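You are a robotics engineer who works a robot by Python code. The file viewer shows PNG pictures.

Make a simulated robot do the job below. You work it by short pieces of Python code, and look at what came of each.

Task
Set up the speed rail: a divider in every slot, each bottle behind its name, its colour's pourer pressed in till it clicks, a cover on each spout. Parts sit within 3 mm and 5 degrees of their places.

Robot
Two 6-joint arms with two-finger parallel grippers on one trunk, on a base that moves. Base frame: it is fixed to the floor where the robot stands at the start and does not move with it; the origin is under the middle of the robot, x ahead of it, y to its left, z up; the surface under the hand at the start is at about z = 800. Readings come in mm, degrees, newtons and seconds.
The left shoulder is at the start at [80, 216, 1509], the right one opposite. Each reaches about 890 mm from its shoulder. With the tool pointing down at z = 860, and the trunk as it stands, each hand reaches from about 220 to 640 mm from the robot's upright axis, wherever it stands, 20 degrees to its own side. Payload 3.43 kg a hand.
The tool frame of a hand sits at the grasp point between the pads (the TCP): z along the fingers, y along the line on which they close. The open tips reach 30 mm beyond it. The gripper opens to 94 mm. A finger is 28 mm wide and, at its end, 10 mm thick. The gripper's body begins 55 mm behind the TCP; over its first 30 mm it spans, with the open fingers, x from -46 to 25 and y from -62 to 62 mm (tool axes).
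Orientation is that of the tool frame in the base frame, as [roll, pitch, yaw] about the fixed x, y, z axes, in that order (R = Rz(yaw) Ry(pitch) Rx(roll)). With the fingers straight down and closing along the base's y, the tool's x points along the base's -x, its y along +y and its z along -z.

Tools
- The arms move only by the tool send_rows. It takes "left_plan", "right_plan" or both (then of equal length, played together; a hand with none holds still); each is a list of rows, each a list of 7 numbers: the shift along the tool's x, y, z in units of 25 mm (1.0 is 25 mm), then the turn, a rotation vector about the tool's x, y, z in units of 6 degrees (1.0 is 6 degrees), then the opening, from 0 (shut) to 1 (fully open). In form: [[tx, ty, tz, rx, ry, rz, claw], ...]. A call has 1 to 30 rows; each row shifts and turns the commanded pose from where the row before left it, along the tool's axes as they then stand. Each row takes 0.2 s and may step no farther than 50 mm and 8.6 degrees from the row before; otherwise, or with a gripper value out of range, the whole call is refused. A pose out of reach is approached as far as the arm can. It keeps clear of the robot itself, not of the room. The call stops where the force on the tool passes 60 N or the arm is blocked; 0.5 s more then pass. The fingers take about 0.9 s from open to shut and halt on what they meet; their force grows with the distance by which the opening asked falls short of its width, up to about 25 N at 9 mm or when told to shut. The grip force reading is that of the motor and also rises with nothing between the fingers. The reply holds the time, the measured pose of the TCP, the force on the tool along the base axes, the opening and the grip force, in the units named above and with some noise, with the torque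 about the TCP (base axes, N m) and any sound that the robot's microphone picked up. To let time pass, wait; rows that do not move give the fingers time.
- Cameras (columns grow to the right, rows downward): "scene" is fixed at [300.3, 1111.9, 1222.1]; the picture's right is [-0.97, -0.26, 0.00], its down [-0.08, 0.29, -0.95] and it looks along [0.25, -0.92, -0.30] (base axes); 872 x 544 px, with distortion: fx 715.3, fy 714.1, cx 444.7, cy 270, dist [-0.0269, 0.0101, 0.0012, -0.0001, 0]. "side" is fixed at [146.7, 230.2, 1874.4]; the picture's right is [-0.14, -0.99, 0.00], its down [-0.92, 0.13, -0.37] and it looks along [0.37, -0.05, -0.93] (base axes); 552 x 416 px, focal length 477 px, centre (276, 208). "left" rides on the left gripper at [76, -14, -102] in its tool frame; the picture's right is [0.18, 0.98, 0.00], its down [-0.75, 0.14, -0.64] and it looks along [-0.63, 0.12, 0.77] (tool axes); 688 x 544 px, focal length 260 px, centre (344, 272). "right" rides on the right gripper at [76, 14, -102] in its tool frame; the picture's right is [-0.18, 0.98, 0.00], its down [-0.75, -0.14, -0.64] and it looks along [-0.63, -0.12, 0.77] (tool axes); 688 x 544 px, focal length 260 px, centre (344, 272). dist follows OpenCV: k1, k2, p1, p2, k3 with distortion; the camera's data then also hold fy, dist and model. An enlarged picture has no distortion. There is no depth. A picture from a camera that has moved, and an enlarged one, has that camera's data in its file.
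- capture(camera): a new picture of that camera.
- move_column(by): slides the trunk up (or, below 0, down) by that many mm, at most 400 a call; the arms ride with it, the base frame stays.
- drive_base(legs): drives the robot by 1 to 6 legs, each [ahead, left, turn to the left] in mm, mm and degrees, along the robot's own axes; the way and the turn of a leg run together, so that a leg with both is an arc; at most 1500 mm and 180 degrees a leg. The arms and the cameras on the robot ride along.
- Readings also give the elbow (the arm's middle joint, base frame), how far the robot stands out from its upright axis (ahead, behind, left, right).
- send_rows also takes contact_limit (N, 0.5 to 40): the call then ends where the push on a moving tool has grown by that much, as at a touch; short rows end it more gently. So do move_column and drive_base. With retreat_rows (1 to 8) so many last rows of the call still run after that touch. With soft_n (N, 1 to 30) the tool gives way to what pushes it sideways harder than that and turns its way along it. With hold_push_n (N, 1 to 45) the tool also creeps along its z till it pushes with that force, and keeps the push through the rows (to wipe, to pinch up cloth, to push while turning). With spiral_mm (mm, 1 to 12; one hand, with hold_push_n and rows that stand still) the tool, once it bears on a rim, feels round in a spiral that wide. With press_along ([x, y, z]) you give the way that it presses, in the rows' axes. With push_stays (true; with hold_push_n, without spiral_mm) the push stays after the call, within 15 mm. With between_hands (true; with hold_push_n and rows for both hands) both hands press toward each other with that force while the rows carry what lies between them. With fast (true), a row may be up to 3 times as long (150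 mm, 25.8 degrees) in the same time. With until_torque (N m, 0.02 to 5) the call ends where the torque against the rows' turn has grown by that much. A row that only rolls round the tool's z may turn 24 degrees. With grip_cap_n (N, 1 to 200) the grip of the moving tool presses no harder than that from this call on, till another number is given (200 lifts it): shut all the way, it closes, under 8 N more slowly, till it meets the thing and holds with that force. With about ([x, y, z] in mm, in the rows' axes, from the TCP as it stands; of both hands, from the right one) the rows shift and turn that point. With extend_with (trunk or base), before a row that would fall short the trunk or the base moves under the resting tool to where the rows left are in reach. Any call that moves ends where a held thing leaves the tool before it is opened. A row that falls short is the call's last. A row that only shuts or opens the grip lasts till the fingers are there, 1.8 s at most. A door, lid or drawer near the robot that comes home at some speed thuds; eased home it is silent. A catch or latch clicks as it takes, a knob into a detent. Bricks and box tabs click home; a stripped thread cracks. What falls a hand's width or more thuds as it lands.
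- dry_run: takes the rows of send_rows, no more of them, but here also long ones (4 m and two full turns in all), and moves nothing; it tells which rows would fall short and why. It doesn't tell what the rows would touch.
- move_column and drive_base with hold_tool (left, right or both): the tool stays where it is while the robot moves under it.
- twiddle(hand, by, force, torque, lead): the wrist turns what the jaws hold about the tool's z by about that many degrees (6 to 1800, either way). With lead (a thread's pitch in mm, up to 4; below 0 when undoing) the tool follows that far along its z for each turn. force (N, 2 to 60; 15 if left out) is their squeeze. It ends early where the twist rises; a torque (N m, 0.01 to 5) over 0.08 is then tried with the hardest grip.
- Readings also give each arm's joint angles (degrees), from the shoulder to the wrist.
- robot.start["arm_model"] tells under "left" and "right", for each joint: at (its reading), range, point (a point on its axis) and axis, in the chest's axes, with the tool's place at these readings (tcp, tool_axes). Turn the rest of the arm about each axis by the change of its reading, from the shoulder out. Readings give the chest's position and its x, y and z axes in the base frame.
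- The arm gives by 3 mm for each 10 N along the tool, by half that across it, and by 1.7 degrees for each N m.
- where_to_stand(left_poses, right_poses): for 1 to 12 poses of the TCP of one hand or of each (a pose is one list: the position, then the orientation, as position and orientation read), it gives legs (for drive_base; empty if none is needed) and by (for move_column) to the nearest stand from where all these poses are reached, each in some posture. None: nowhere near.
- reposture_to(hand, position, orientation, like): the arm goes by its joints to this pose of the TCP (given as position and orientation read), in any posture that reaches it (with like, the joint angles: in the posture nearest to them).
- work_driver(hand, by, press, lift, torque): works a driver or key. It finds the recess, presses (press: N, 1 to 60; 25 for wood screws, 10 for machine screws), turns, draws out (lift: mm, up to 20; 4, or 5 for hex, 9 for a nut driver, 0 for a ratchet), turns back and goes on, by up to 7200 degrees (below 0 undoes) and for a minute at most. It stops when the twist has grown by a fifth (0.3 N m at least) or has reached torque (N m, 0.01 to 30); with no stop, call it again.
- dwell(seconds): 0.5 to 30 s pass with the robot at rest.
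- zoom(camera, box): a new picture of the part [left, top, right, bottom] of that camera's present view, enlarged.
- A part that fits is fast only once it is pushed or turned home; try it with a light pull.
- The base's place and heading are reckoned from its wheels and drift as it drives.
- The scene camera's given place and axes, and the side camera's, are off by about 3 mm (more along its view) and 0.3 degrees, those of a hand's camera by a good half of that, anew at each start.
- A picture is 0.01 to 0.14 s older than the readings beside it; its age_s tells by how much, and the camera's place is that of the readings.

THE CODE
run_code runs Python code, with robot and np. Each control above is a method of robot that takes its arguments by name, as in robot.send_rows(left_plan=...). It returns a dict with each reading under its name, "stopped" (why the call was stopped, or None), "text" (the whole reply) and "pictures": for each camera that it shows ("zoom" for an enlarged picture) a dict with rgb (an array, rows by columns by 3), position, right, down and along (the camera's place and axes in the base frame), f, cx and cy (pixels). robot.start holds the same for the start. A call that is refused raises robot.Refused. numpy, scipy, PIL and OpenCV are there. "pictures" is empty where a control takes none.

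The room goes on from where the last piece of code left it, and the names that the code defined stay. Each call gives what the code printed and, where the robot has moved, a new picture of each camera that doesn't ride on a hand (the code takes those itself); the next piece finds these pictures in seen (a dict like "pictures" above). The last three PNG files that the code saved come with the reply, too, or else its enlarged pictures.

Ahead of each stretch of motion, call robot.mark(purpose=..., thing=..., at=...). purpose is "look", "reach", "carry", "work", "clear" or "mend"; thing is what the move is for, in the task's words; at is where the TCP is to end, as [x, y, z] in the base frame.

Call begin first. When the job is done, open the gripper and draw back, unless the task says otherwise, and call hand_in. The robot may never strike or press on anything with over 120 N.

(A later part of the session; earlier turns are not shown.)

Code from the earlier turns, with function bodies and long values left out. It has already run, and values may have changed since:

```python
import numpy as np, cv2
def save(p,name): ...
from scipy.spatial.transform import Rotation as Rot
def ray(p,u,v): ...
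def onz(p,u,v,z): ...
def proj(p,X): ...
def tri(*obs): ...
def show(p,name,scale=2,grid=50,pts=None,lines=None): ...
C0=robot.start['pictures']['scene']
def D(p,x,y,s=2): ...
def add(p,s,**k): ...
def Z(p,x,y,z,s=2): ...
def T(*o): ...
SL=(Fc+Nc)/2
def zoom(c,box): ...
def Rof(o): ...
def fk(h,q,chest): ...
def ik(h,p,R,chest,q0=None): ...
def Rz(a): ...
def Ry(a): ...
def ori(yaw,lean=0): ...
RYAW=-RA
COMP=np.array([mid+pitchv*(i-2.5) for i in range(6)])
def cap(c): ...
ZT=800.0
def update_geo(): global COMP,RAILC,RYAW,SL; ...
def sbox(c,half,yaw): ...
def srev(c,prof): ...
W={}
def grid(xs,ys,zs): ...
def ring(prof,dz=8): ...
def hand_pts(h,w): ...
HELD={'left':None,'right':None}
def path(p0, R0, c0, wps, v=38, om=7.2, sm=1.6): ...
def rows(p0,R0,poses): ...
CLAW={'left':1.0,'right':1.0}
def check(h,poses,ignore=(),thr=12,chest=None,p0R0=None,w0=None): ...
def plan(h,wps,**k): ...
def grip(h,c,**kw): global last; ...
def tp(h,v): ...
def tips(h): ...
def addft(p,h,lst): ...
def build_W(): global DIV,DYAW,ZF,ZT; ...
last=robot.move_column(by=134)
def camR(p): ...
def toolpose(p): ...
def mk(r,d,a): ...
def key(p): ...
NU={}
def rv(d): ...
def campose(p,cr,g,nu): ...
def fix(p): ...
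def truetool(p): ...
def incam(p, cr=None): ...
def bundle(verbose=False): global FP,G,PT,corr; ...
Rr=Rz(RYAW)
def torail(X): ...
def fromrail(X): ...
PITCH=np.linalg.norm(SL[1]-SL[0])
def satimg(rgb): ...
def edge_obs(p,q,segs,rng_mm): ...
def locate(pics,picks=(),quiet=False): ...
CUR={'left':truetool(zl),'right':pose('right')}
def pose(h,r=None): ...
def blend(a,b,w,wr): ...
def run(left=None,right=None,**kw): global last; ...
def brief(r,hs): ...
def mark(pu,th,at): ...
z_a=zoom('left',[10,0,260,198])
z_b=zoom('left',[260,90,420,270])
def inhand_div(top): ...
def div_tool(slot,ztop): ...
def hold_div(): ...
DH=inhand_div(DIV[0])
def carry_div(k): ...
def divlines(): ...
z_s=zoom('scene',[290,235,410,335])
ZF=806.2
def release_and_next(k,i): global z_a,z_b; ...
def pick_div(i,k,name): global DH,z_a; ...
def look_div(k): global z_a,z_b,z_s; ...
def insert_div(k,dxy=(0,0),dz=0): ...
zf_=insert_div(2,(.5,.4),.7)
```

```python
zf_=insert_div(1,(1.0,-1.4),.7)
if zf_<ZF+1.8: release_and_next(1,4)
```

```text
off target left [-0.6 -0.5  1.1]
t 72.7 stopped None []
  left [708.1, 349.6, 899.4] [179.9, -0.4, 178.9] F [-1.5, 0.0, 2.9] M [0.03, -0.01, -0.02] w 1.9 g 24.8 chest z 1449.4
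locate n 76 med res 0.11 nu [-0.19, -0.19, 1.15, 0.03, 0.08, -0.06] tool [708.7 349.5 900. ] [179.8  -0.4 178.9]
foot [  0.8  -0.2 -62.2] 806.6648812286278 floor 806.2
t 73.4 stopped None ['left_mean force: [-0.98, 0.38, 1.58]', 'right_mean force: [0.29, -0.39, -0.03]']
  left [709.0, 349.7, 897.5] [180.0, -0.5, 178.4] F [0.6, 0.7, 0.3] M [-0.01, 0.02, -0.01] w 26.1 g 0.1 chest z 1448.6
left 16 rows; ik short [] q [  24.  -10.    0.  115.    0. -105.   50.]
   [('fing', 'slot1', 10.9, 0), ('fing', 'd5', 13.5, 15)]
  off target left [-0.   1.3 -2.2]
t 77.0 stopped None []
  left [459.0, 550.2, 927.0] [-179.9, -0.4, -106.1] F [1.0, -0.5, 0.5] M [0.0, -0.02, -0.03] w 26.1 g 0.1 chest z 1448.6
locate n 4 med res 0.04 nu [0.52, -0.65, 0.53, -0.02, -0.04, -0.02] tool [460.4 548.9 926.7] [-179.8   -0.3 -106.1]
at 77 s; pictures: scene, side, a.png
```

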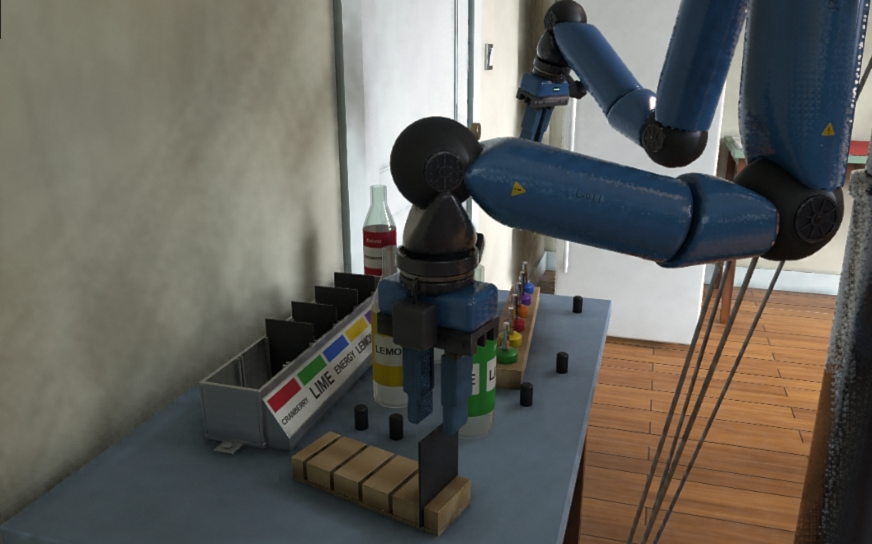

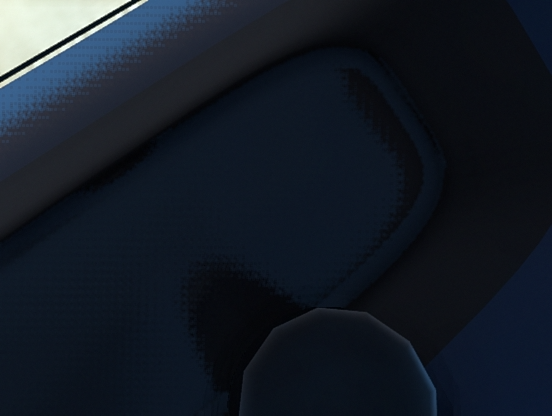

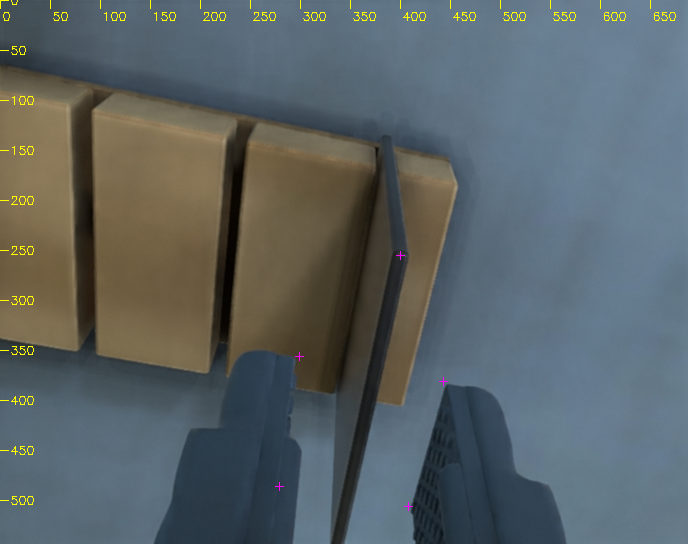

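```python
pick_div(4,0,'fifth divider')
```

```text
off target left [-2.8  1.6  0.9]
t 78.3 stopped None []
  left [456.2, 550.5, 898.1] [179.8, 0.0, -105.7] F [-1.0, 0.2, 0.4] M [0.03, -0.03, -0.02] w 26.1 g 0.1 chest z 1449.4
locate n 0 med res None nu [0.0, 0.0, 0.0, 0.0, 0.0, 0.0] tool [457.9 551.2 897.7] [ 179.9    0.1 -105.6]
err [-1.2  2.3  0.5]
[1.9 0.  5.5] [0.  0.1 0. ]
t 79.1 stopped None ['left_mean force: [0.18, 0.1, 0.11]', 'right_mean force: [0.17, 0.01, 0.28]']
  left [458.4, 551.4, 896.9] [179.8, 0.0, -105.7] F [-0.2, 0.5, 0.6] M [-0.01, 0.04, -0.01] w 1.8 g 25.3 chest z 1449.4
left 17 rows; ik short [] q [  -1.   27.    0.   75.    0. -102.   -0.]
   [('held', 'drack', -11.1, 0), ('held', 'table', 5.9, 0), ('held', 'railN', 6.0, 16), ('held', 'railF', 6.0, 16)]
  off target left [ 0.1 -0.7  0.2]
t 82.9 stopped None []
  left [712.3, 417.2, 969.3] [179.9, 0.1, 178.5] F [0.2, -0.1, -0.3] M [-0.02, -0.03, 0.0] w 1.8 g 24.7 chest z 1449.4
locate n 64 med res 0.14 nu [0.15, -0.29, 1.12, 0.0, 0.08, 0.04] tool [712.1 415.2 970.1] [179.9   0.2 178.4]
divider foot - slot (rail axes) [ 0.2 -2.6  7. ] turn [ 0.1 -0.1 -0.2]
at 83 s; pictures: scene, side, a.png, b.png
```

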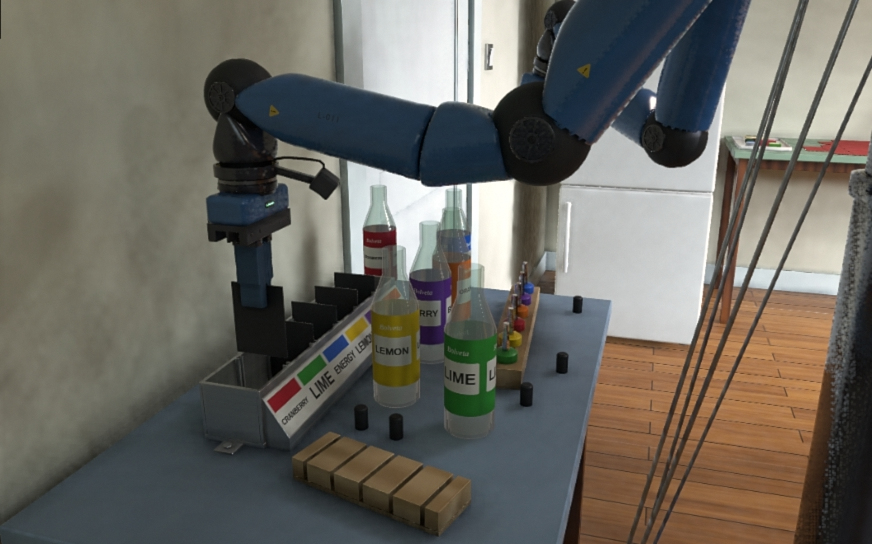

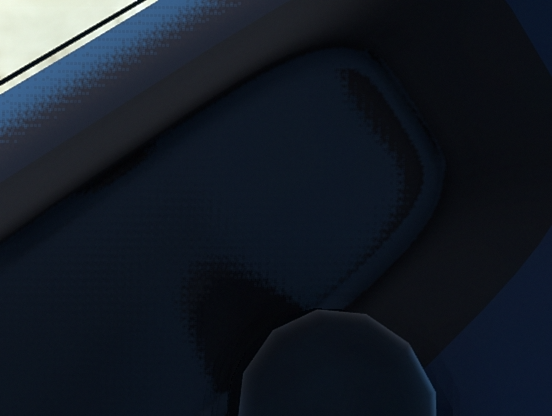

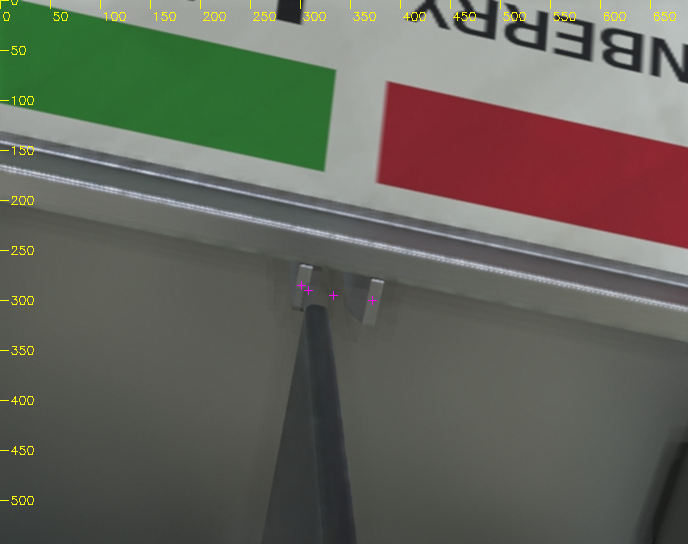

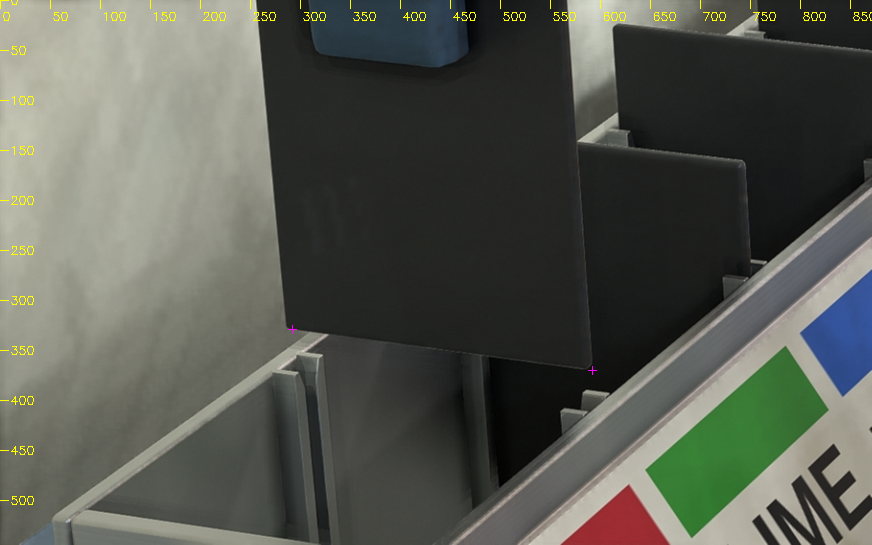

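```python
def insert_div(k,dxy=(0,0),dz=0):
    p,R=pose('left');t,Ro=DH;b=p+R@(t+Ro@[0,0,88]);e=p+[dxy[0],dxy[1],ZF-1.2-b[2]+dz]
    mark('work','divider into its slot',e)
    run(left=plan('left',[(p+[dxy[0],dxy[1],-2.5],R,0,2),(e,R,0,10)],sm=1),contact_limit=9)
    z_a=zoom('left',[100,0,600,230]);p,R=locate([z_a]);b=p+R@(t+Ro@[0,0,88]);print('foot',(b-SL[k])@Rr,b[2]-dz,'floor',ZF)
    CUR['left']=(p,R) if last['stopped'] else (np.array([p[0],p[1],e[2]]),R)
    return b[2]-dz
zf_=insert_div(0,(-1.1,2.7),0)
PB=[(28.7,0),(28.7,122),(14.4,164),(14.4,195)]
for n in 'lemon berry orange energy lime cran'.split(): W['B'+n]=srev([*PT['B'+n][:2],ZT],PB)
def bgrasp(n,yaw,lean=25):
    R=ori(yaw,lean);return PT['B'+n]+[0,0,-15]-R[:,2]*16.5,R
def circ(c,r,n=40): return np.array([np.array(c)+[r*np.cos(a),r*np.sin(a),0] for a in np.linspace(0,2*np.pi,n)])
def look_bottle(n):
    global z_a,z_b
    z_a=zoom('left',[0,60,688,400]);c=PT['B'+n]
    u=proj(fix(z_a),c)
    z_b=zoom('left',[250,130,440,280]);show(fix(z_b),'a.png',1,pts=np.vstack([c,tips('left')]),lines=[circ(c,14.4)])
if zf_<ZF+1.8:
    W['slot0']=sbox([*SL[0][:2],ZF+44],[33,1.6,44],RYAW)
    p,R=pose('left');mark('clear','fifth divider',p+[0,0,50]);grip('left',.28);HELD['left']=None
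    g,Rg=bgrasp('lemon',-10)
    ps=plan('left',[(p+[0,0,55],R,.28,26),([630,375,1045],ori(-6,14),.55),(g+[-2,0,52],Rg,.55),(g+[0,0,38],Rg,.55,16)])
    b=check('left',ps,thr=16);d=robot.dry_run(left_plan=rows(*pose('left'),ps));print(d['text'])
    if min(v[0] for v in b.values())>6 and 'every row' in d['text']:
        mark('reach','lemon bottle',g);run(left=ps);look_bottle('lemon')
```

```text
off target left [-1.   0.7  1.8]
t 86.4 stopped None []
  left [710.0, 418.6, 900.3] [179.9, 0.1, 178.5] F [0.4, -0.8, 0.8] M [0.01, 0.01, -0.03] w 1.8 g 24.6 chest z 1449.5
locate n 56 med res 0.1 nu [-0.12, 0.78, 0.91, 0.03, 0.06, -0.03] tool [711.4 418.3 899.9] [180.    0.1 178.5]
foot [ -0.8   0.4 -63.2] 806.4310799882359 floor 806.2
t 87.3 stopped None ['left_mean force: [-0.04, 0.12, 1.03]', 'right_mean force: [-0.04, 0.03, 0.03]']
  left [710.4, 419.3, 898.9] [179.9, 0.1, 178.5] F [-0.3, -0.3, 0.6] M [0.02, 0.04, 0.01] w 26.1 g 0.0 chest z 1449.4
left 11 rows; ik short [] q [-14.  -5.   0. 127.  -2. -96.   4.]
   [('fing', 'slot0', 11.1, 0), ('fing', 'Blemon', 13.1, 10)]
every row is in reach
  off target left [-1.6  1.2 -1.6]
t 90.0 stopped None []
  left [563.7, 340.6, 1031.7] [180.0, 24.8, 169.9] F [0.5, -0.5, 0.9] M [0.02, 0.01, 0.01] w 52.2 g 0.0 chest z 1449.4
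at 90 s; pictures: scene, side, a.png
```

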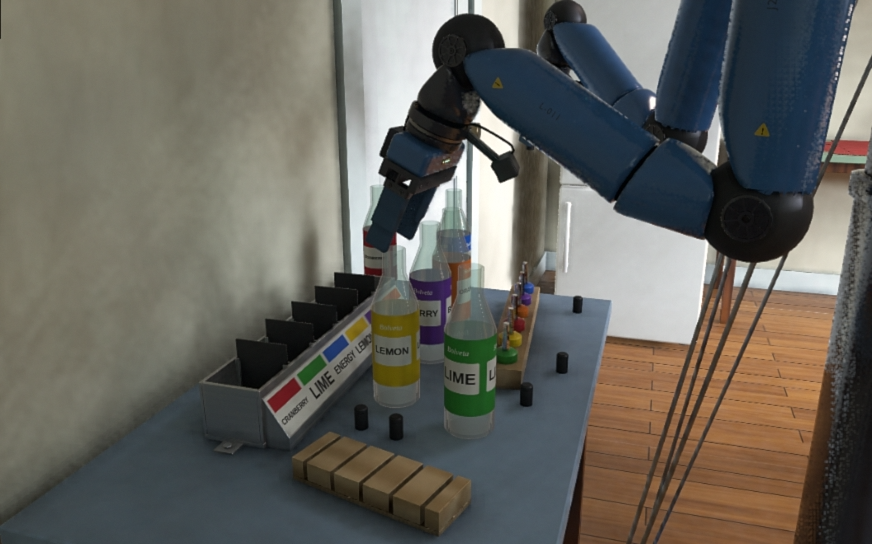

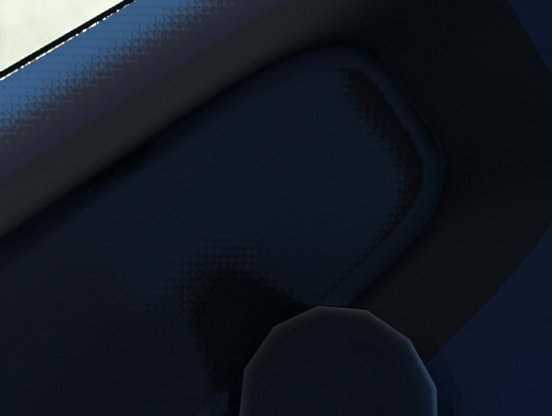

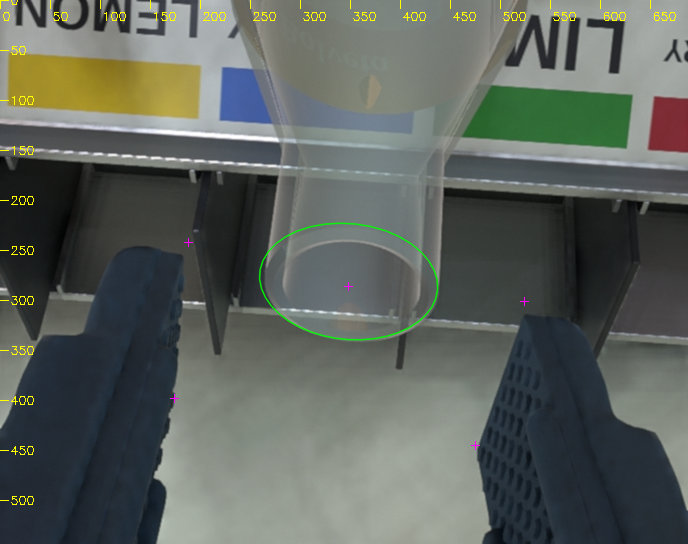

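```python
BK=dict(cran=0,lime=1,energy=2,lemon=3,berry=4,orange=5);BN=dict(cran='cranberry')
def bottle_tool(xy,zbot,yaw):
    t,Ro=BH;R=Rz(yaw-BYAW)@Ro
    return np.array([xy[0],xy[1],zbot])-R@t,R
def grab_bottle(n,yaw,lean=25):
    global BH,BYAW,z_a
    g,Rg=bgrasp(n,yaw,lean);nm=BN.get(n,n)+' bottle'
    z_a=zoom('left',[100,60,688,400]);CUR['left']=locate([z_a])
    mark('reach',nm,g);run(left=plan('left',[(g,Rg,CLAW['left'],15)],sm=1.2))
    z_a=zoom('left',[100,60,688,400]);CUR['left']=locate([z_a]);p,R=pose('left');print('err',p-g)
    f0=np.array(last['left_ft_force']);grip('left',0.0);assert 24<last['left_width']<31
    # in hand: the neck is centred between the pads, the axis lies in their plane
    top=R.T@(PT['B'+n]-p);up=R.T@np.array([0,0,1.]);top[1]=0;up[1]=0;up/=np.linalg.norm(up)
    ln=np.degrees(np.arctan2(-up[0],-up[2]));BYAW=yaw;BH=(top-up*(PT['B'+n][2]-ZT),ori(yaw,ln));print('lean',ln,BH[0])
    HELD['left']=BH[0]+ring(PB)@BH[1];del W['B'+n]
def carry_bottle(n,yaw,via,go=True,thr=14):
    k=BK[n];p,R=pose('left');e,Re=bottle_tool(COMP[k],ZF+88+6,yaw)
    wp=[(p+[0,0,via[0]],R,0,16)]+[(*bottle_tool(v[:2],v[2],v[3]),0) for v in via[1:]]+[(e+[0,0,7],Re,0),(e,Re,0,8)]
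    ps=plan('left',wp,v=30,om=5,sm=2);b=check('left',ps,thr=thr);d=robot.dry_run(left_plan=rows(*pose('left'),ps)[:30]);print(d['text'])
    bad=[(a,v) for a,v in b.items() if v[0]<5 and a[1]!='table']
    if go and not bad and 'every row' in d['text']:
        mark('carry',BN.get(n,n)+' bottle',bottle_tool(COMP[k],ZF,yaw)[0]);run(left=ps);look_held(n)
def look_held(n):
    global z_a,z_b,z_s
    k=BK[n];z_a=zoom('left',[100,0,600,300]);CUR['left']=locate([z_a]);p,R=pose('left');b=p+R@BH[0];up=R@BH[1].T@[0,0,1]
    print('bottle foot - place (rail axes)',(b-COMP[k])@Rr,'z',b[2],'tilt',np.degrees(up[:2]))
    z_b=zoom('left',[215,20,465,290]);show(fix(z_b),'a.png',1,lines=[circ(b+up*h,r) for h,r in((0,28.7),(122,28.7),(194.6,14.4))])
    c=proj(fix(C0),b+up*75)[0];z_s=zoom('scene',[c[0]-100,c[1]-100,c[0]+100,c[1]+100]);show(fix(z_s),'b.png',1,lines=[circ(b+up*h,r) for h,r in((0,28.7),(122,28.7),(194.6,14.4))])
grab_bottle('lemon',-10)
carry_bottle('lemon',-14,[40,(622,290,900,-12),(665,252,910,-14)])
```

```text
locate n 82 med res 0.34 nu [-0.84, 0.53, 0.31, 0.02, 0.09, -0.12] tool [ 564.9  340.6 1033.2] [180.   24.9 169.8]
  off target left [-0.3  0.1 -1.4]
t 91.2 stopped None []
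  left [565.0, 339.5, 993.9] [180.0, 24.8, 169.9] F [0.0, 0.1, -0.7] M [0.01, 0.04, 0.01] w 52.2 g 0.1 chest z 1449.4
locate n 73 med res 0.27 nu [-0.11, 0.6, 0.73, -0.03, 0.02, -0.1] tool [565.1 339.6 995.6] [-180.    25.   169.8]
err [-0.2  0.2  0.4]
t 92.1 stopped None ['left_mean force: [0.02, 0.25, 0.49]', 'right_mean force: [0.0, -0.17, 0.17]']
  left [565.3, 339.6, 994.3] [180.0, 24.8, 169.9] F [0.2, 0.5, 1.6] M [0.0, 0.01, 0.02] w 28.3 g 24.8 chest z 1449.5
lean 25.00890640338036 [ 75.9   0.  179.7]
left 12 rows; ik short [] q [ -20.   22.    0.  104.   -3. -101.    5.]
   [('held', 'table', 1.3, 0), ('held', 'slot2', 7.1, 11), ('held', 'slot3', 7.1, 11)]
every row is in reach
  off target left [-0.   0.3 -1.2]
t 94.9 stopped None []
  left [699.2, 250.2, 1093.9] [-180.0, 25.3, 166.2] F [0.3, 0.8, -1.9] M [0.02, 0.02, 0.01] w 28.3 g 25.3 chest z 1449.4
locate n 0 med res None nu [0.0, 0.0, 0.0, 0.0, 0.0, 0.0] tool [ 699.8  248.3 1094.1] [-179.9   25.4  166.2]
bottle foot - place (rail axes) [ 1.8 -2.1 29.7] z 899.2766021737893 tilt [-0.4  0.2]
at 95 s; pictures: scene, side, a.png, b.png
```

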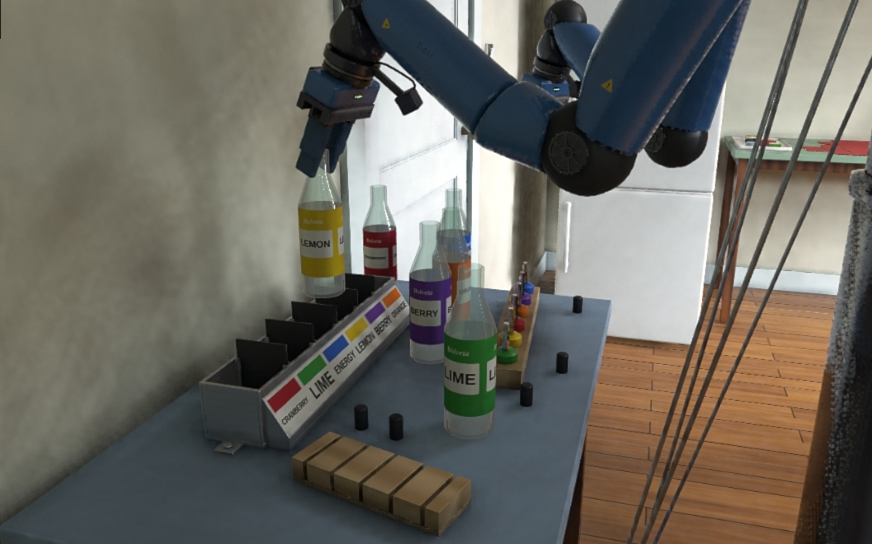

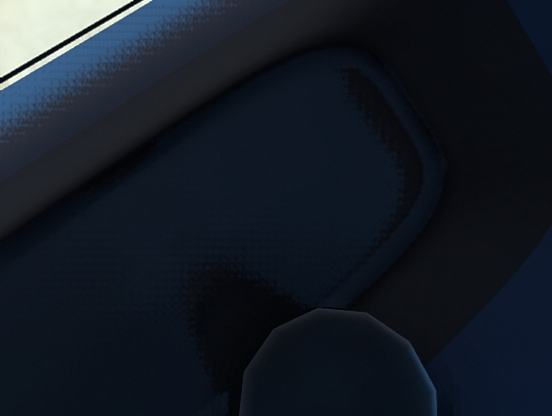

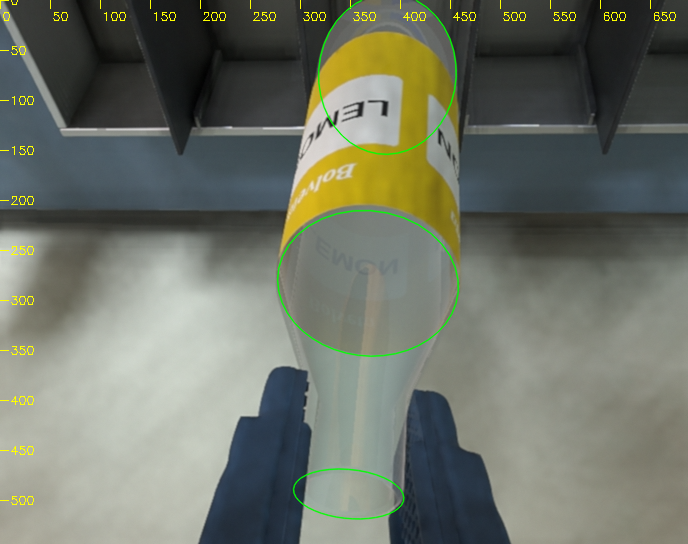

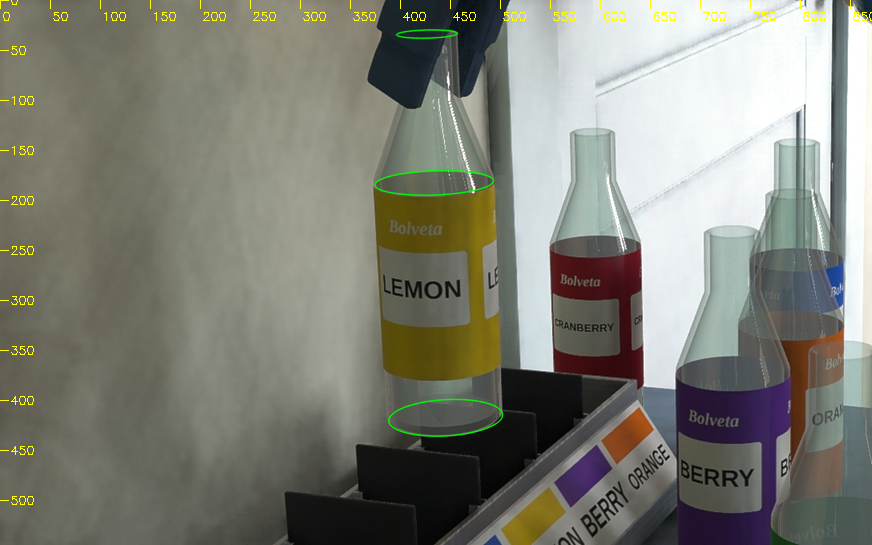

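```python
def divcorner(k): return fromrail([32.9,(2-k)*PITCH,ZF+88-RAILC[2]])
CUR['left']=locate([z_b],picks=[(D(z_b,62,136,1),PT['railFR']),(D(z_b,606,153,1),divcorner(1)),(D(z_b,181,155,1),divcorner(4))])
p,R=pose('left');b=p+R@BH[0];up=R@BH[1].T@[0,0,1];print((b-COMP[3])@Rr,b[2],np.degrees(up[:2]))
z_c=zoom('left',[130,0,560,130]);show(fix(z_c),'a.png',1.5,pts=[PT['railFR']]+[divcorner(k) for k in range(5)]+[PT['F%d'%i] for i in range(10)],lines=[circ(b,28.7)])
```

```text
locate n 6 med res 0.18 nu [-0.8, 0.79, 0.35, 0.32, 0.03, -0.06] tool [ 699.   249.1 1094.5] [179.8  25.3 166. ]
[ 0.8 -0.3 30. ] 899.6091614825385 [-0.3 -0.1]
at 95 s; pictures: a.png
```

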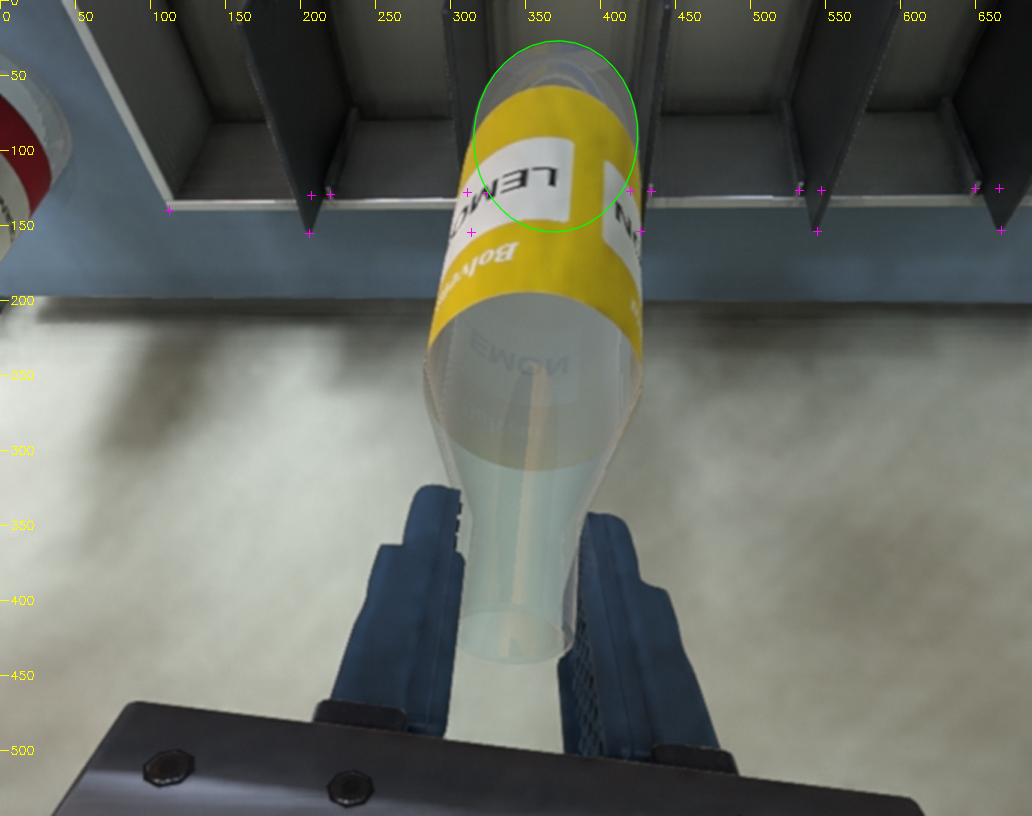

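```python
def lower_bottle(n,yaw):
    global z_a,z_b,z_s
    k=BK[n];e,Re=bottle_tool(COMP[k],ZF-1.0,yaw);p,R=pose('left')
    mark('carry',BN.get(n,n)+' bottle',e)
    run(left=plan('left',[(np.r_[e[:2],p[2]-6],Re,0,8),(e+[0,0,10],Re,0,18),(e,Re,0,5)],sm=1.3))
    keep=e[2];z_a=zoom('left',[100,0,600,200]);p,R=locate([z_a]);b=p+R@BH[0];up=R@BH[1].T@[0,0,1]
    print('bottle foot - place (rail axes)',(b-COMP[k])@Rr,'z',b[2],'tilt',np.degrees(up[:2]));CUR['left']=(np.r_[p[:2],keep],R)
    show(fix(z_a),'a.png',1.5,pts=[PT['railFR'],PT['railFL']]+[divcorner(k) for k in range(5)]+[PT['N%d'%i] for i in range(10)],lines=[circ(b+up*122,28.7)])
    return b,up
b,up=lower_bottle('lemon',-14)
```

```text
off target left [-0.1 -0.6  1. ]
t 96.9 stopped None []
  left [699.1, 249.3, 1001.1] [-179.8, 24.9, 166.4] F [-1.1, -0.8, 1.4] M [0.01, 0.02, 0.02] w 28.3 g 25.0 chest z 1449.5
locate n 65 med res 0.07 nu [-0.27, 0.01, 0.68, 0.04, 0.03, -0.11] tool [ 699.5  250.7 1002.1] [-179.7   25.   166.3]
bottle foot - place (rail axes) [  0.1  -0.2 -62.4] z 807.1685905593017 tilt [0.1 0.3]
at 97 s; pictures: scene, side, a.png
```

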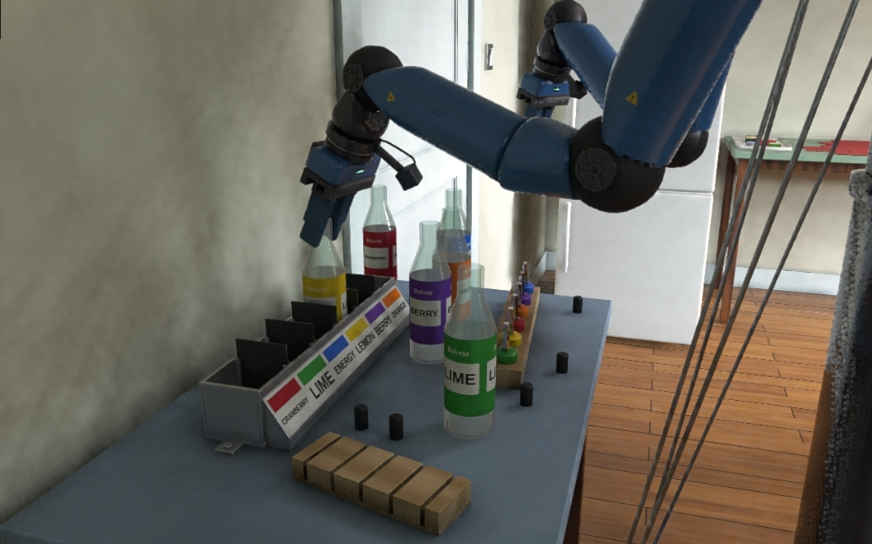

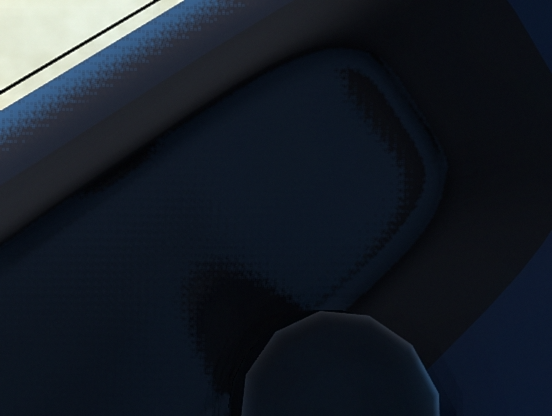

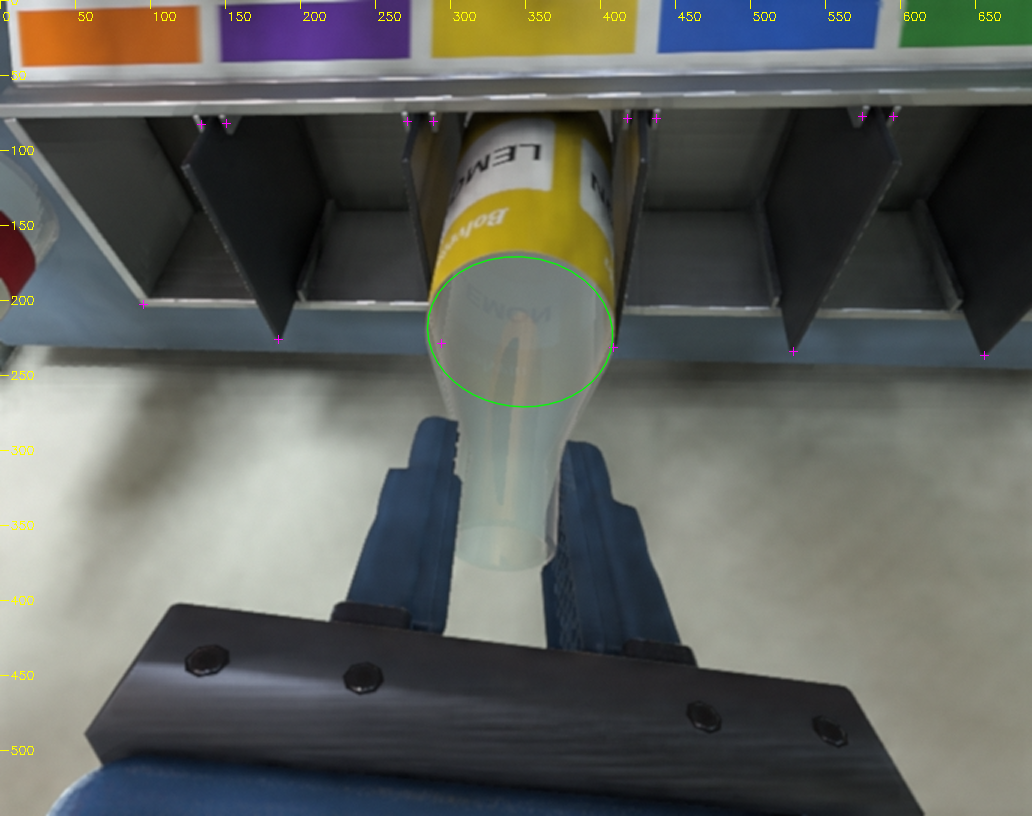

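```python
BPOS={}
def release_bottle(n,b):
    BPOS[n]=b.copy();W['B'+n]=srev([*b[:2],ZF],PB);p,R=pose('left')
    mark('clear',BN.get(n,n)+' bottle',p+[-15,0,45]);grip('left',.55);HELD['left']=None
def to_bottle(n,yaw,lean=25,via=()):
    p,R=pose('left');g,Rg=bgrasp(n,yaw,lean);back=-R[:,2]*[1,1,0];back/=np.linalg.norm(back)
    ps=plan('left',[(p+back*18+[0,0,48],R,.55,24)]+[(v[:3],ori(v[3],lean),.55) for v in via]+[(g+[0,0,54],Rg,.55),(g+[0,0,39],Rg,.55,16)])
    b=check('left',ps,thr=16);d=robot.dry_run(left_plan=rows(*pose('left'),ps));print(d['text'])
    if min(v[0] for v in b.values())>6 and 'every row' in d['text']:
        mark('reach',BN.get(n,n)+' bottle',g);run(left=ps);look_bottle(n)
def look_bottle(n):
    global z_a,z_b
    z_a=zoom('left',[100,60,688,400]);CUR['left']=locate([z_a]);c=PT['B'+n]
    z_b=zoom('left',[250,130,440,280]);show(fix(z_b),'a.png',1,pts=np.vstack([c,tips('left')]),lines=[circ(c,14.4)])
release_bottle('lemon',b);to_bottle('berry',-22)
```

```text
t 98.5 stopped None ['left_mean force: [-0.07, -0.55, -0.22]', 'right_mean force: [0.05, -0.16, -0.29]']
  left [698.8, 250.9, 1002.5] [-179.8, 24.8, 166.3] F [0.3, -0.2, -0.2] M [-0.02, 0.0, 0.01] w 52.3 g 0.0 chest z 1449.4
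left 9 rows; ik short [] q [-33.   2.   0. 119.  -5. -96.  10.]
   [('fing', 'Blemon', 10.5, 1), ('fing', 'Bberry', 13.6, 8)]
every row is in reach
  off target left [0.7 0.3 0.7]
t 100.7 stopped None []
  left [561.1, 207.8, 1035.1] [179.8, 24.7, 158.3] F [0.1, 0.1, 0.4] M [-0.04, -0.03, -0.03] w 52.3 g 0.0 chest z 1449.4
locate n 100 med res 0.27 nu [-0.05, 0.99, 0.99, 0.07, 0.04, -0.02] tool [ 560.9  208.5 1035.5] [179.8  24.7 158. ]
at 101 s; pictures: scene, side, a.png
```

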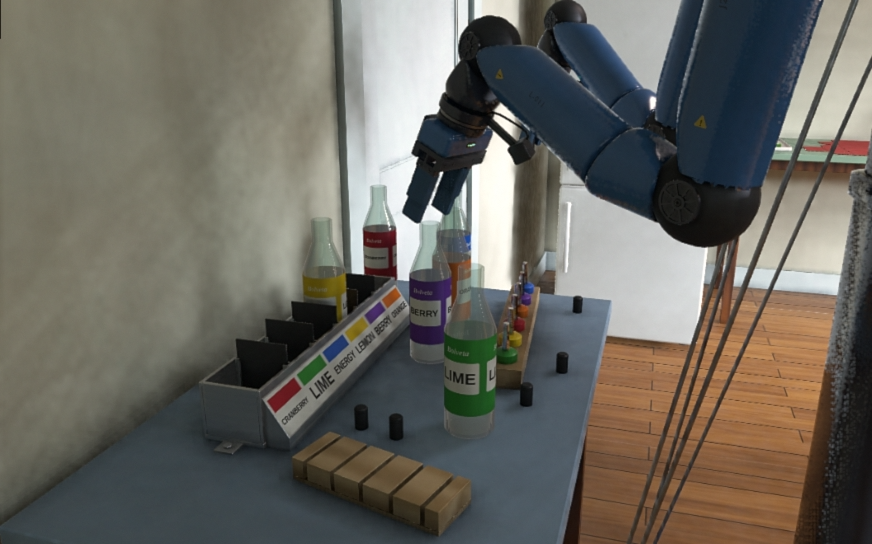

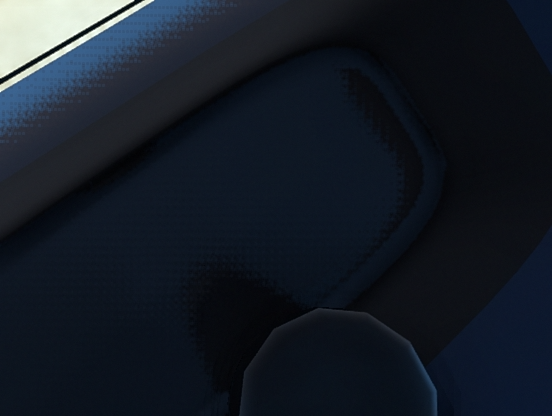

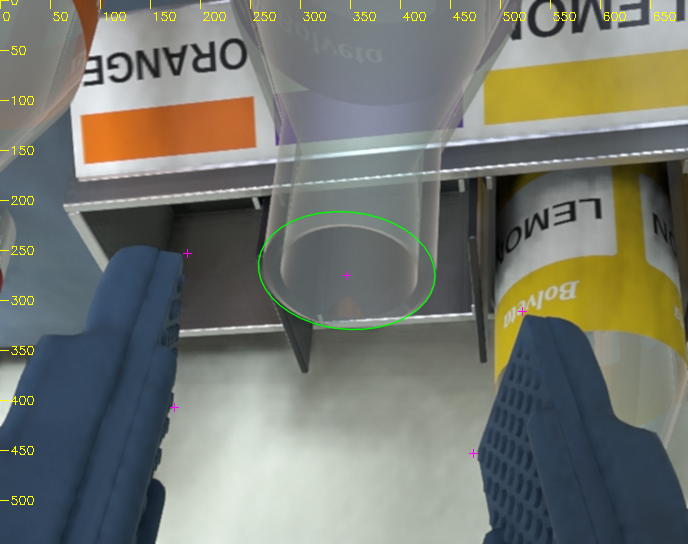

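```python
def look_held(n):
    global z_a,z_b,z_s
    k=BK[n];z_c=zoom('left',[130,0,560,130])
    t,R=toolpose(z_c);est=blend(CUR['left'],(t+[0,.8,1],R),.4,.5);CUR['left']=est
    dR=est[1]@R.T;NU[key(z_c)]=np.r_[est[0]-t,np.degrees(Rot.from_matrix(dR).as_rotvec())]
    p,R=est;b=p+R@BH[0];up=R@BH[1].T@[0,0,1];z_b=z_c
    print('bottle foot - place (rail axes)',(b-COMP[k])@Rr,'z',b[2],'tilt',np.degrees(up[:2]))
    q=dict(fix(z_c));q['rgb']=q['rgb'][:330]
    show(q,'a.png',1.5,pts=[PT['railFR'],PT['railFL']]+[divcorner(k) for k in range(5)],lines=[circ(b,28.7)])
def lower_bottle(n,yaw):
    global z_a,z_b,z_s
    k=BK[n];e,Re=bottle_tool(COMP[k],ZF-0.6,yaw);p,R=pose('left')
    mark('carry',BN.get(n,n)+' bottle',e)
    run(left=plan('left',[(np.r_[e[:2],p[2]-6],Re,0,8),(e+[0,0,9],Re,0,20)],sm=1.3))
    z_a=zoom('left',[100,0,600,200]);CUR['left']=locate([z_a])
    run(left=plan('left',[(e+[0,0,3],Re,0,6),(e,Re,0,3)],sm=1))
    z_a=zoom('left',[100,0,600,200]);p,R=locate([z_a]);b=p+R@BH[0];up=R@BH[1].T@[0,0,1]
    print('bottle foot - place (rail axes)',(b-COMP[k])@Rr,'z',b[2],'tilt',np.degrees(up[:2]));CUR['left']=(np.r_[p[:2],e[2]],R)
    q=dict(fix(z_a));q['rgb']=q['rgb'][:400]
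    show(q,'b.png',1,pts=[PT['railFR'],PT['railFL']]+[divcorner(k) for k in range(5)],lines=[circ(b+up*122,28.7)])
    ok=np.linalg.norm((b-COMP[k])[:2])<1.5 and b[2]<ZF+1.6
    return b,ok
grab_bottle('berry',-22)
carry_bottle('berry',-22,[40,(612,186,900,-22),(665,177,910,-22)])
```

```text
locate n 100 med res 0.28 nu [-0.03, 0.98, 0.95, 0.08, 0.04, -0.02] tool [ 560.9  208.4 1035.5] [179.8  24.7 158. ]
  off target left [ 0.7 -0.9 -2.6]
t 101.7 stopped None []
  left [561.1, 206.6, 992.8] [-179.7, 24.8, 158.3] F [0.2, -0.3, -0.3] M [-0.02, -0.02, 0.03] w 52.3 g 0.0 chest z 1449.4
locate n 90 med res 0.25 nu [-1.0, -0.21, 0.38, 0.13, 0.06, -0.07] tool [560.  206.4 995. ] [-179.8   25.   158.2]
err [-0.4 -1.1 -0.4]
t 102.7 stopped None ['left_mean force: [0.31, 0.28, 0.92]', 'right_mean force: [-0.37, 0.0, -0.19]']
  left [559.8, 206.4, 994.4] [-179.9, 24.9, 158.0] F [-0.7, 0.7, 1.3] M [0.12, -0.03, -0.01] w 28.4 g 24.4 chest z 1449.4
lean 24.996623876855477 [ 75.8   0.  179. ]
left 12 rows; ik short [] q [-27.  25.   0.  98.  -2. -98.   4.]
   [('held', 'table', 1.1, 0), ('held', 'slot3', 7.0, 11), ('held', 'slot4', 7.0, 11), ('held', 'Blemon', 10.4, 10)]
every row is in reach
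  off target left [-0.2 -1.3 -0.4]
t 105.4 stopped None []
  left [697.8, 181.5, 1094.0] [180.0, 25.2, 157.8] F [0.2, 0.6, -2.2] M [-0.02, 0.0, -0.01] w 28.4 g 25.0 chest z 1449.4
bottle foot - place (rail axes) [ 0.7 -1.3 30.8] z 900.3519832368347 tilt [-0.2  0. ]
at 105 s; pictures: scene, side, a.png
```

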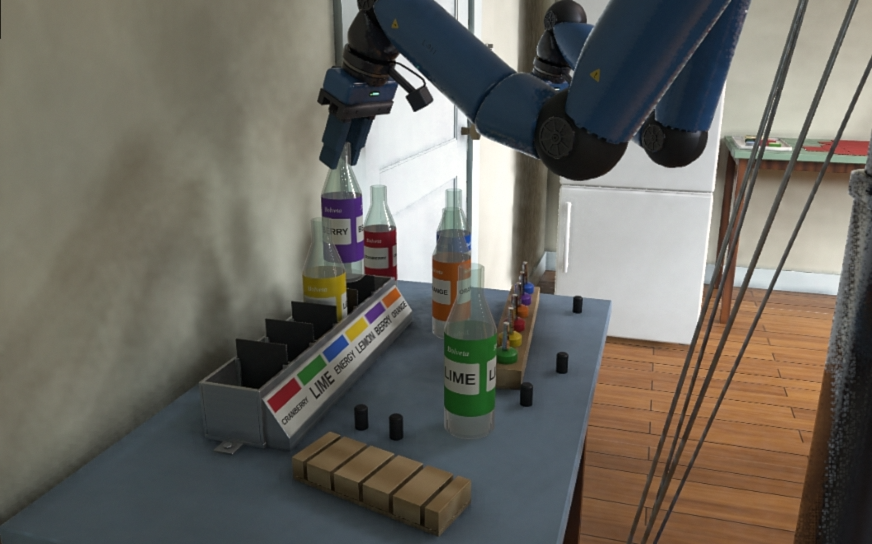

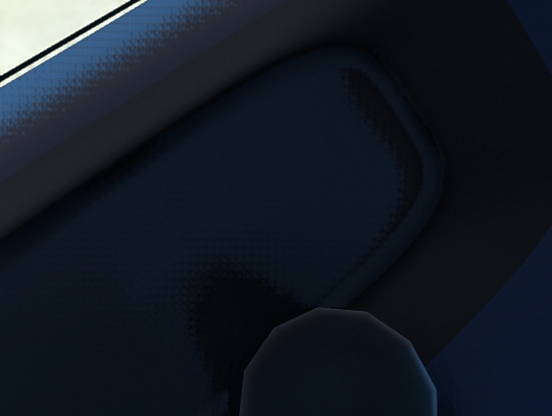

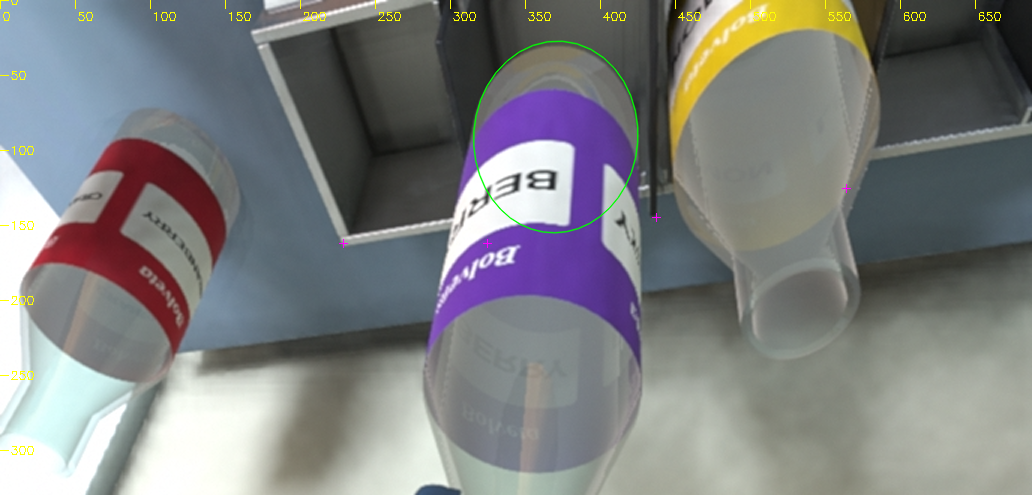

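```python
b,ok=lower_bottle('berry',-22)
if ok: release_bottle('berry',b);to_bottle('orange',-28)
```

```text
off target left [-0.5  2.2 -0.1]
t 107.3 stopped None []
  left [697.5, 185.0, 1008.7] [180.0, 25.1, 157.8] F [0.2, -0.1, -2.5] M [0.01, 0.03, 0.02] w 28.4 g 24.7 chest z 1449.4
locate n 34 med res 0.09 nu [0.01, 1.13, 1.36, 0.04, 0.03, -0.12] tool [ 697.1  184.1 1009. ] [179.9  25.3 157.7]
  off target left [-0.  -1.4  0.9]
t 108.5 stopped None []
  left [698.0, 181.4, 1000.7] [-179.8, 24.9, 158.4] F [-0.2, 0.9, 2.7] M [0.08, -0.02, 0.01] w 28.4 g 24.9 chest z 1449.5
locate n 38 med res 0.09 nu [0.02, 0.96, 1.23, 0.03, 0.03, -0.1] tool [ 697.9  182.1 1001.4] [-179.9   25.   158.3]
bottle foot - place (rail axes) [ -0.2  -1.  -62.4] z 807.1770263404746 tilt [0.1 0.1]
t 110.3 stopped None ['left_mean force: [-0.16, -0.02, -0.27]', 'right_mean force: [0.16, 0.02, -0.3]']
  left [698.4, 181.2, 1000.4] [-179.8, 24.8, 158.4] F [-0.1, 0.0, -0.8] M [-0.01, 0.02, 0.01] w 52.0 g 0.0 chest z 1449.4
left 9 rows; ik short [] q [-44.   9.   0. 110.  -7. -95.  14.]
   [('fing', 'Blemon', 6.9, 0), ('fing', 'Bberry', 11.2, 1), ('fing', 'Borange', 13.6, 8)]
every row is in reach
  off target left [ 0.1  0.7 -1.3]
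t 112.5 stopped None []
  left [554.5, 117.6, 1033.1] [180.0, 25.0, 152.3] F [0.2, -0.1, 0.7] M [0.01, 0.01, 0.0] w 52.0 g 0.1 chest z 1449.4
locate n 78 med res 0.21 nu [0.17, 1.52, 0.33, 0.02, 0.02, -0.2] tool [ 554.4  117.8 1034.2] [179.9  25.  152. ]
at 112 s; pictures: scene, side, b.png, a.png
```

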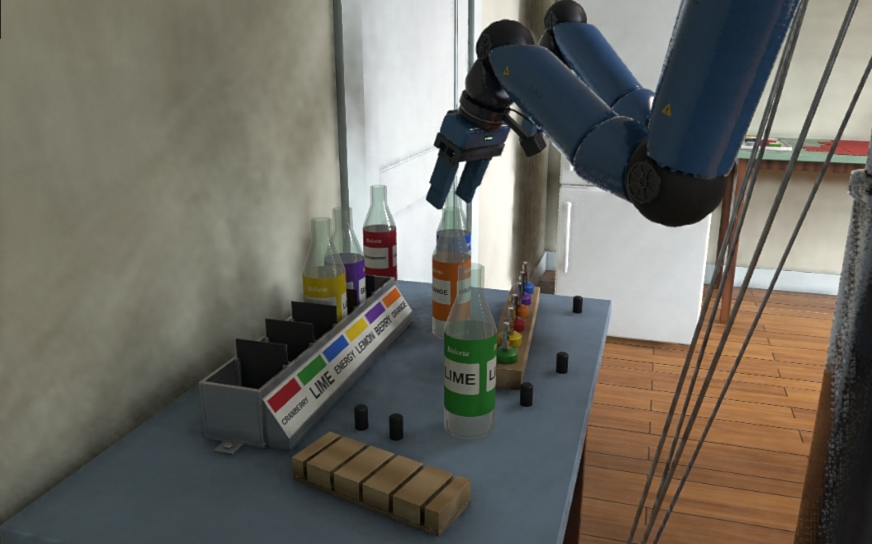

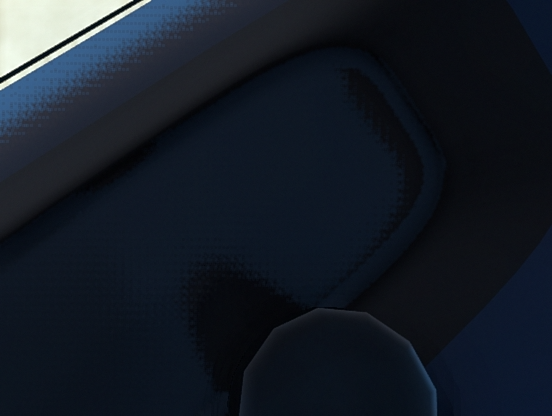

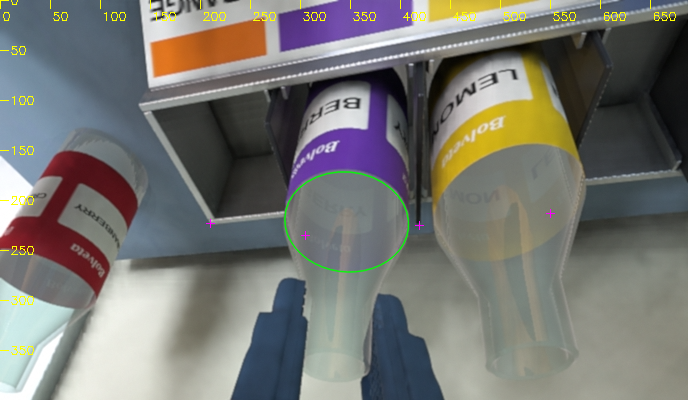

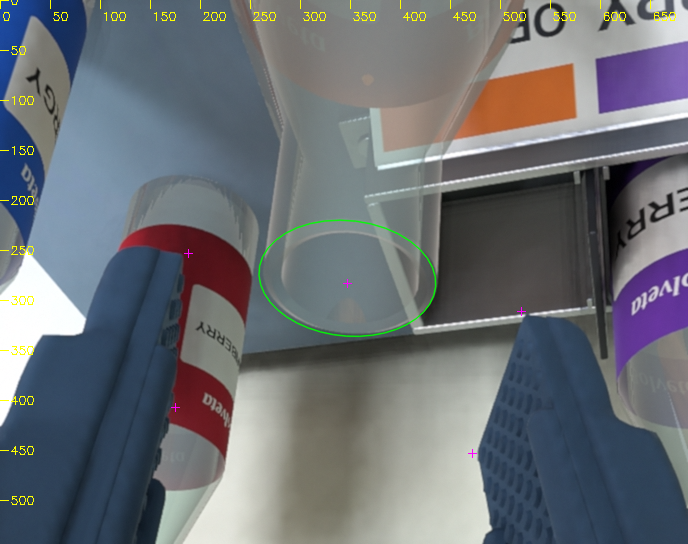

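```python
grab_bottle('orange',-28)
carry_bottle('orange',-22,[40,(610,110,900,-25),(665,108,910,-22)])
```

```text
locate n 78 med res 0.22 nu [0.17, 1.5, 0.35, 0.01, 0.02, -0.18] tool [ 554.4  117.8 1034.2] [179.9  25.  152. ]
  off target left [ 0.7 -0.4  1.2]
t 113.7 stopped None []
  left [555.1, 116.5, 996.6] [179.9, 24.8, 151.7] F [-1.3, -0.4, -0.1] M [0.01, -0.01, -0.04] w 52.0 g 0.0 chest z 1449.4
locate n 72 med res 0.18 nu [-0.31, 1.38, 0.44, 0.01, 0.02, -0.12] tool [554.6 117.5 996.1] [-180.    24.9  151.5]
err [0.2 0.6 0.7]
t 114.4 stopped None ['left_mean force: [0.38, 0.11, 0.12]', 'right_mean force: [0.17, -0.07, 0.05]']
  left [555.1, 116.3, 996.5] [-180.0, 24.7, 151.7] F [-0.4, 0.8, -0.8] M [-0.05, 0.04, 0.0] w 28.3 g 24.3 chest z 1449.4
lean 24.857291996276647 [ 75.7   0.  180.2]
left 12 rows; ik short [] q [-34.  30.   0.  90.  -5. -96.  10.]
   [('held', 'table', 1.2, 0), ('held', 'slot4', 7.2, 11), ('held', 'Bberry', 10.0, 10)]
every row is in reach
  off target left [ 0.6 -0.1 -1.5]
t 117.1 stopped None []
  left [696.8, 114.8, 1094.0] [-179.9, 24.8, 158.3] F [-0.2, 0.9, -2.4] M [0.0, 0.03, 0.03] w 28.3 g 24.5 chest z 1449.4
bottle foot - place (rail axes) [ 0.7  0.1 29.5] z 899.0881475737641 tilt [0.  0.1]
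at 117 s; pictures: scene, side, a.png
```

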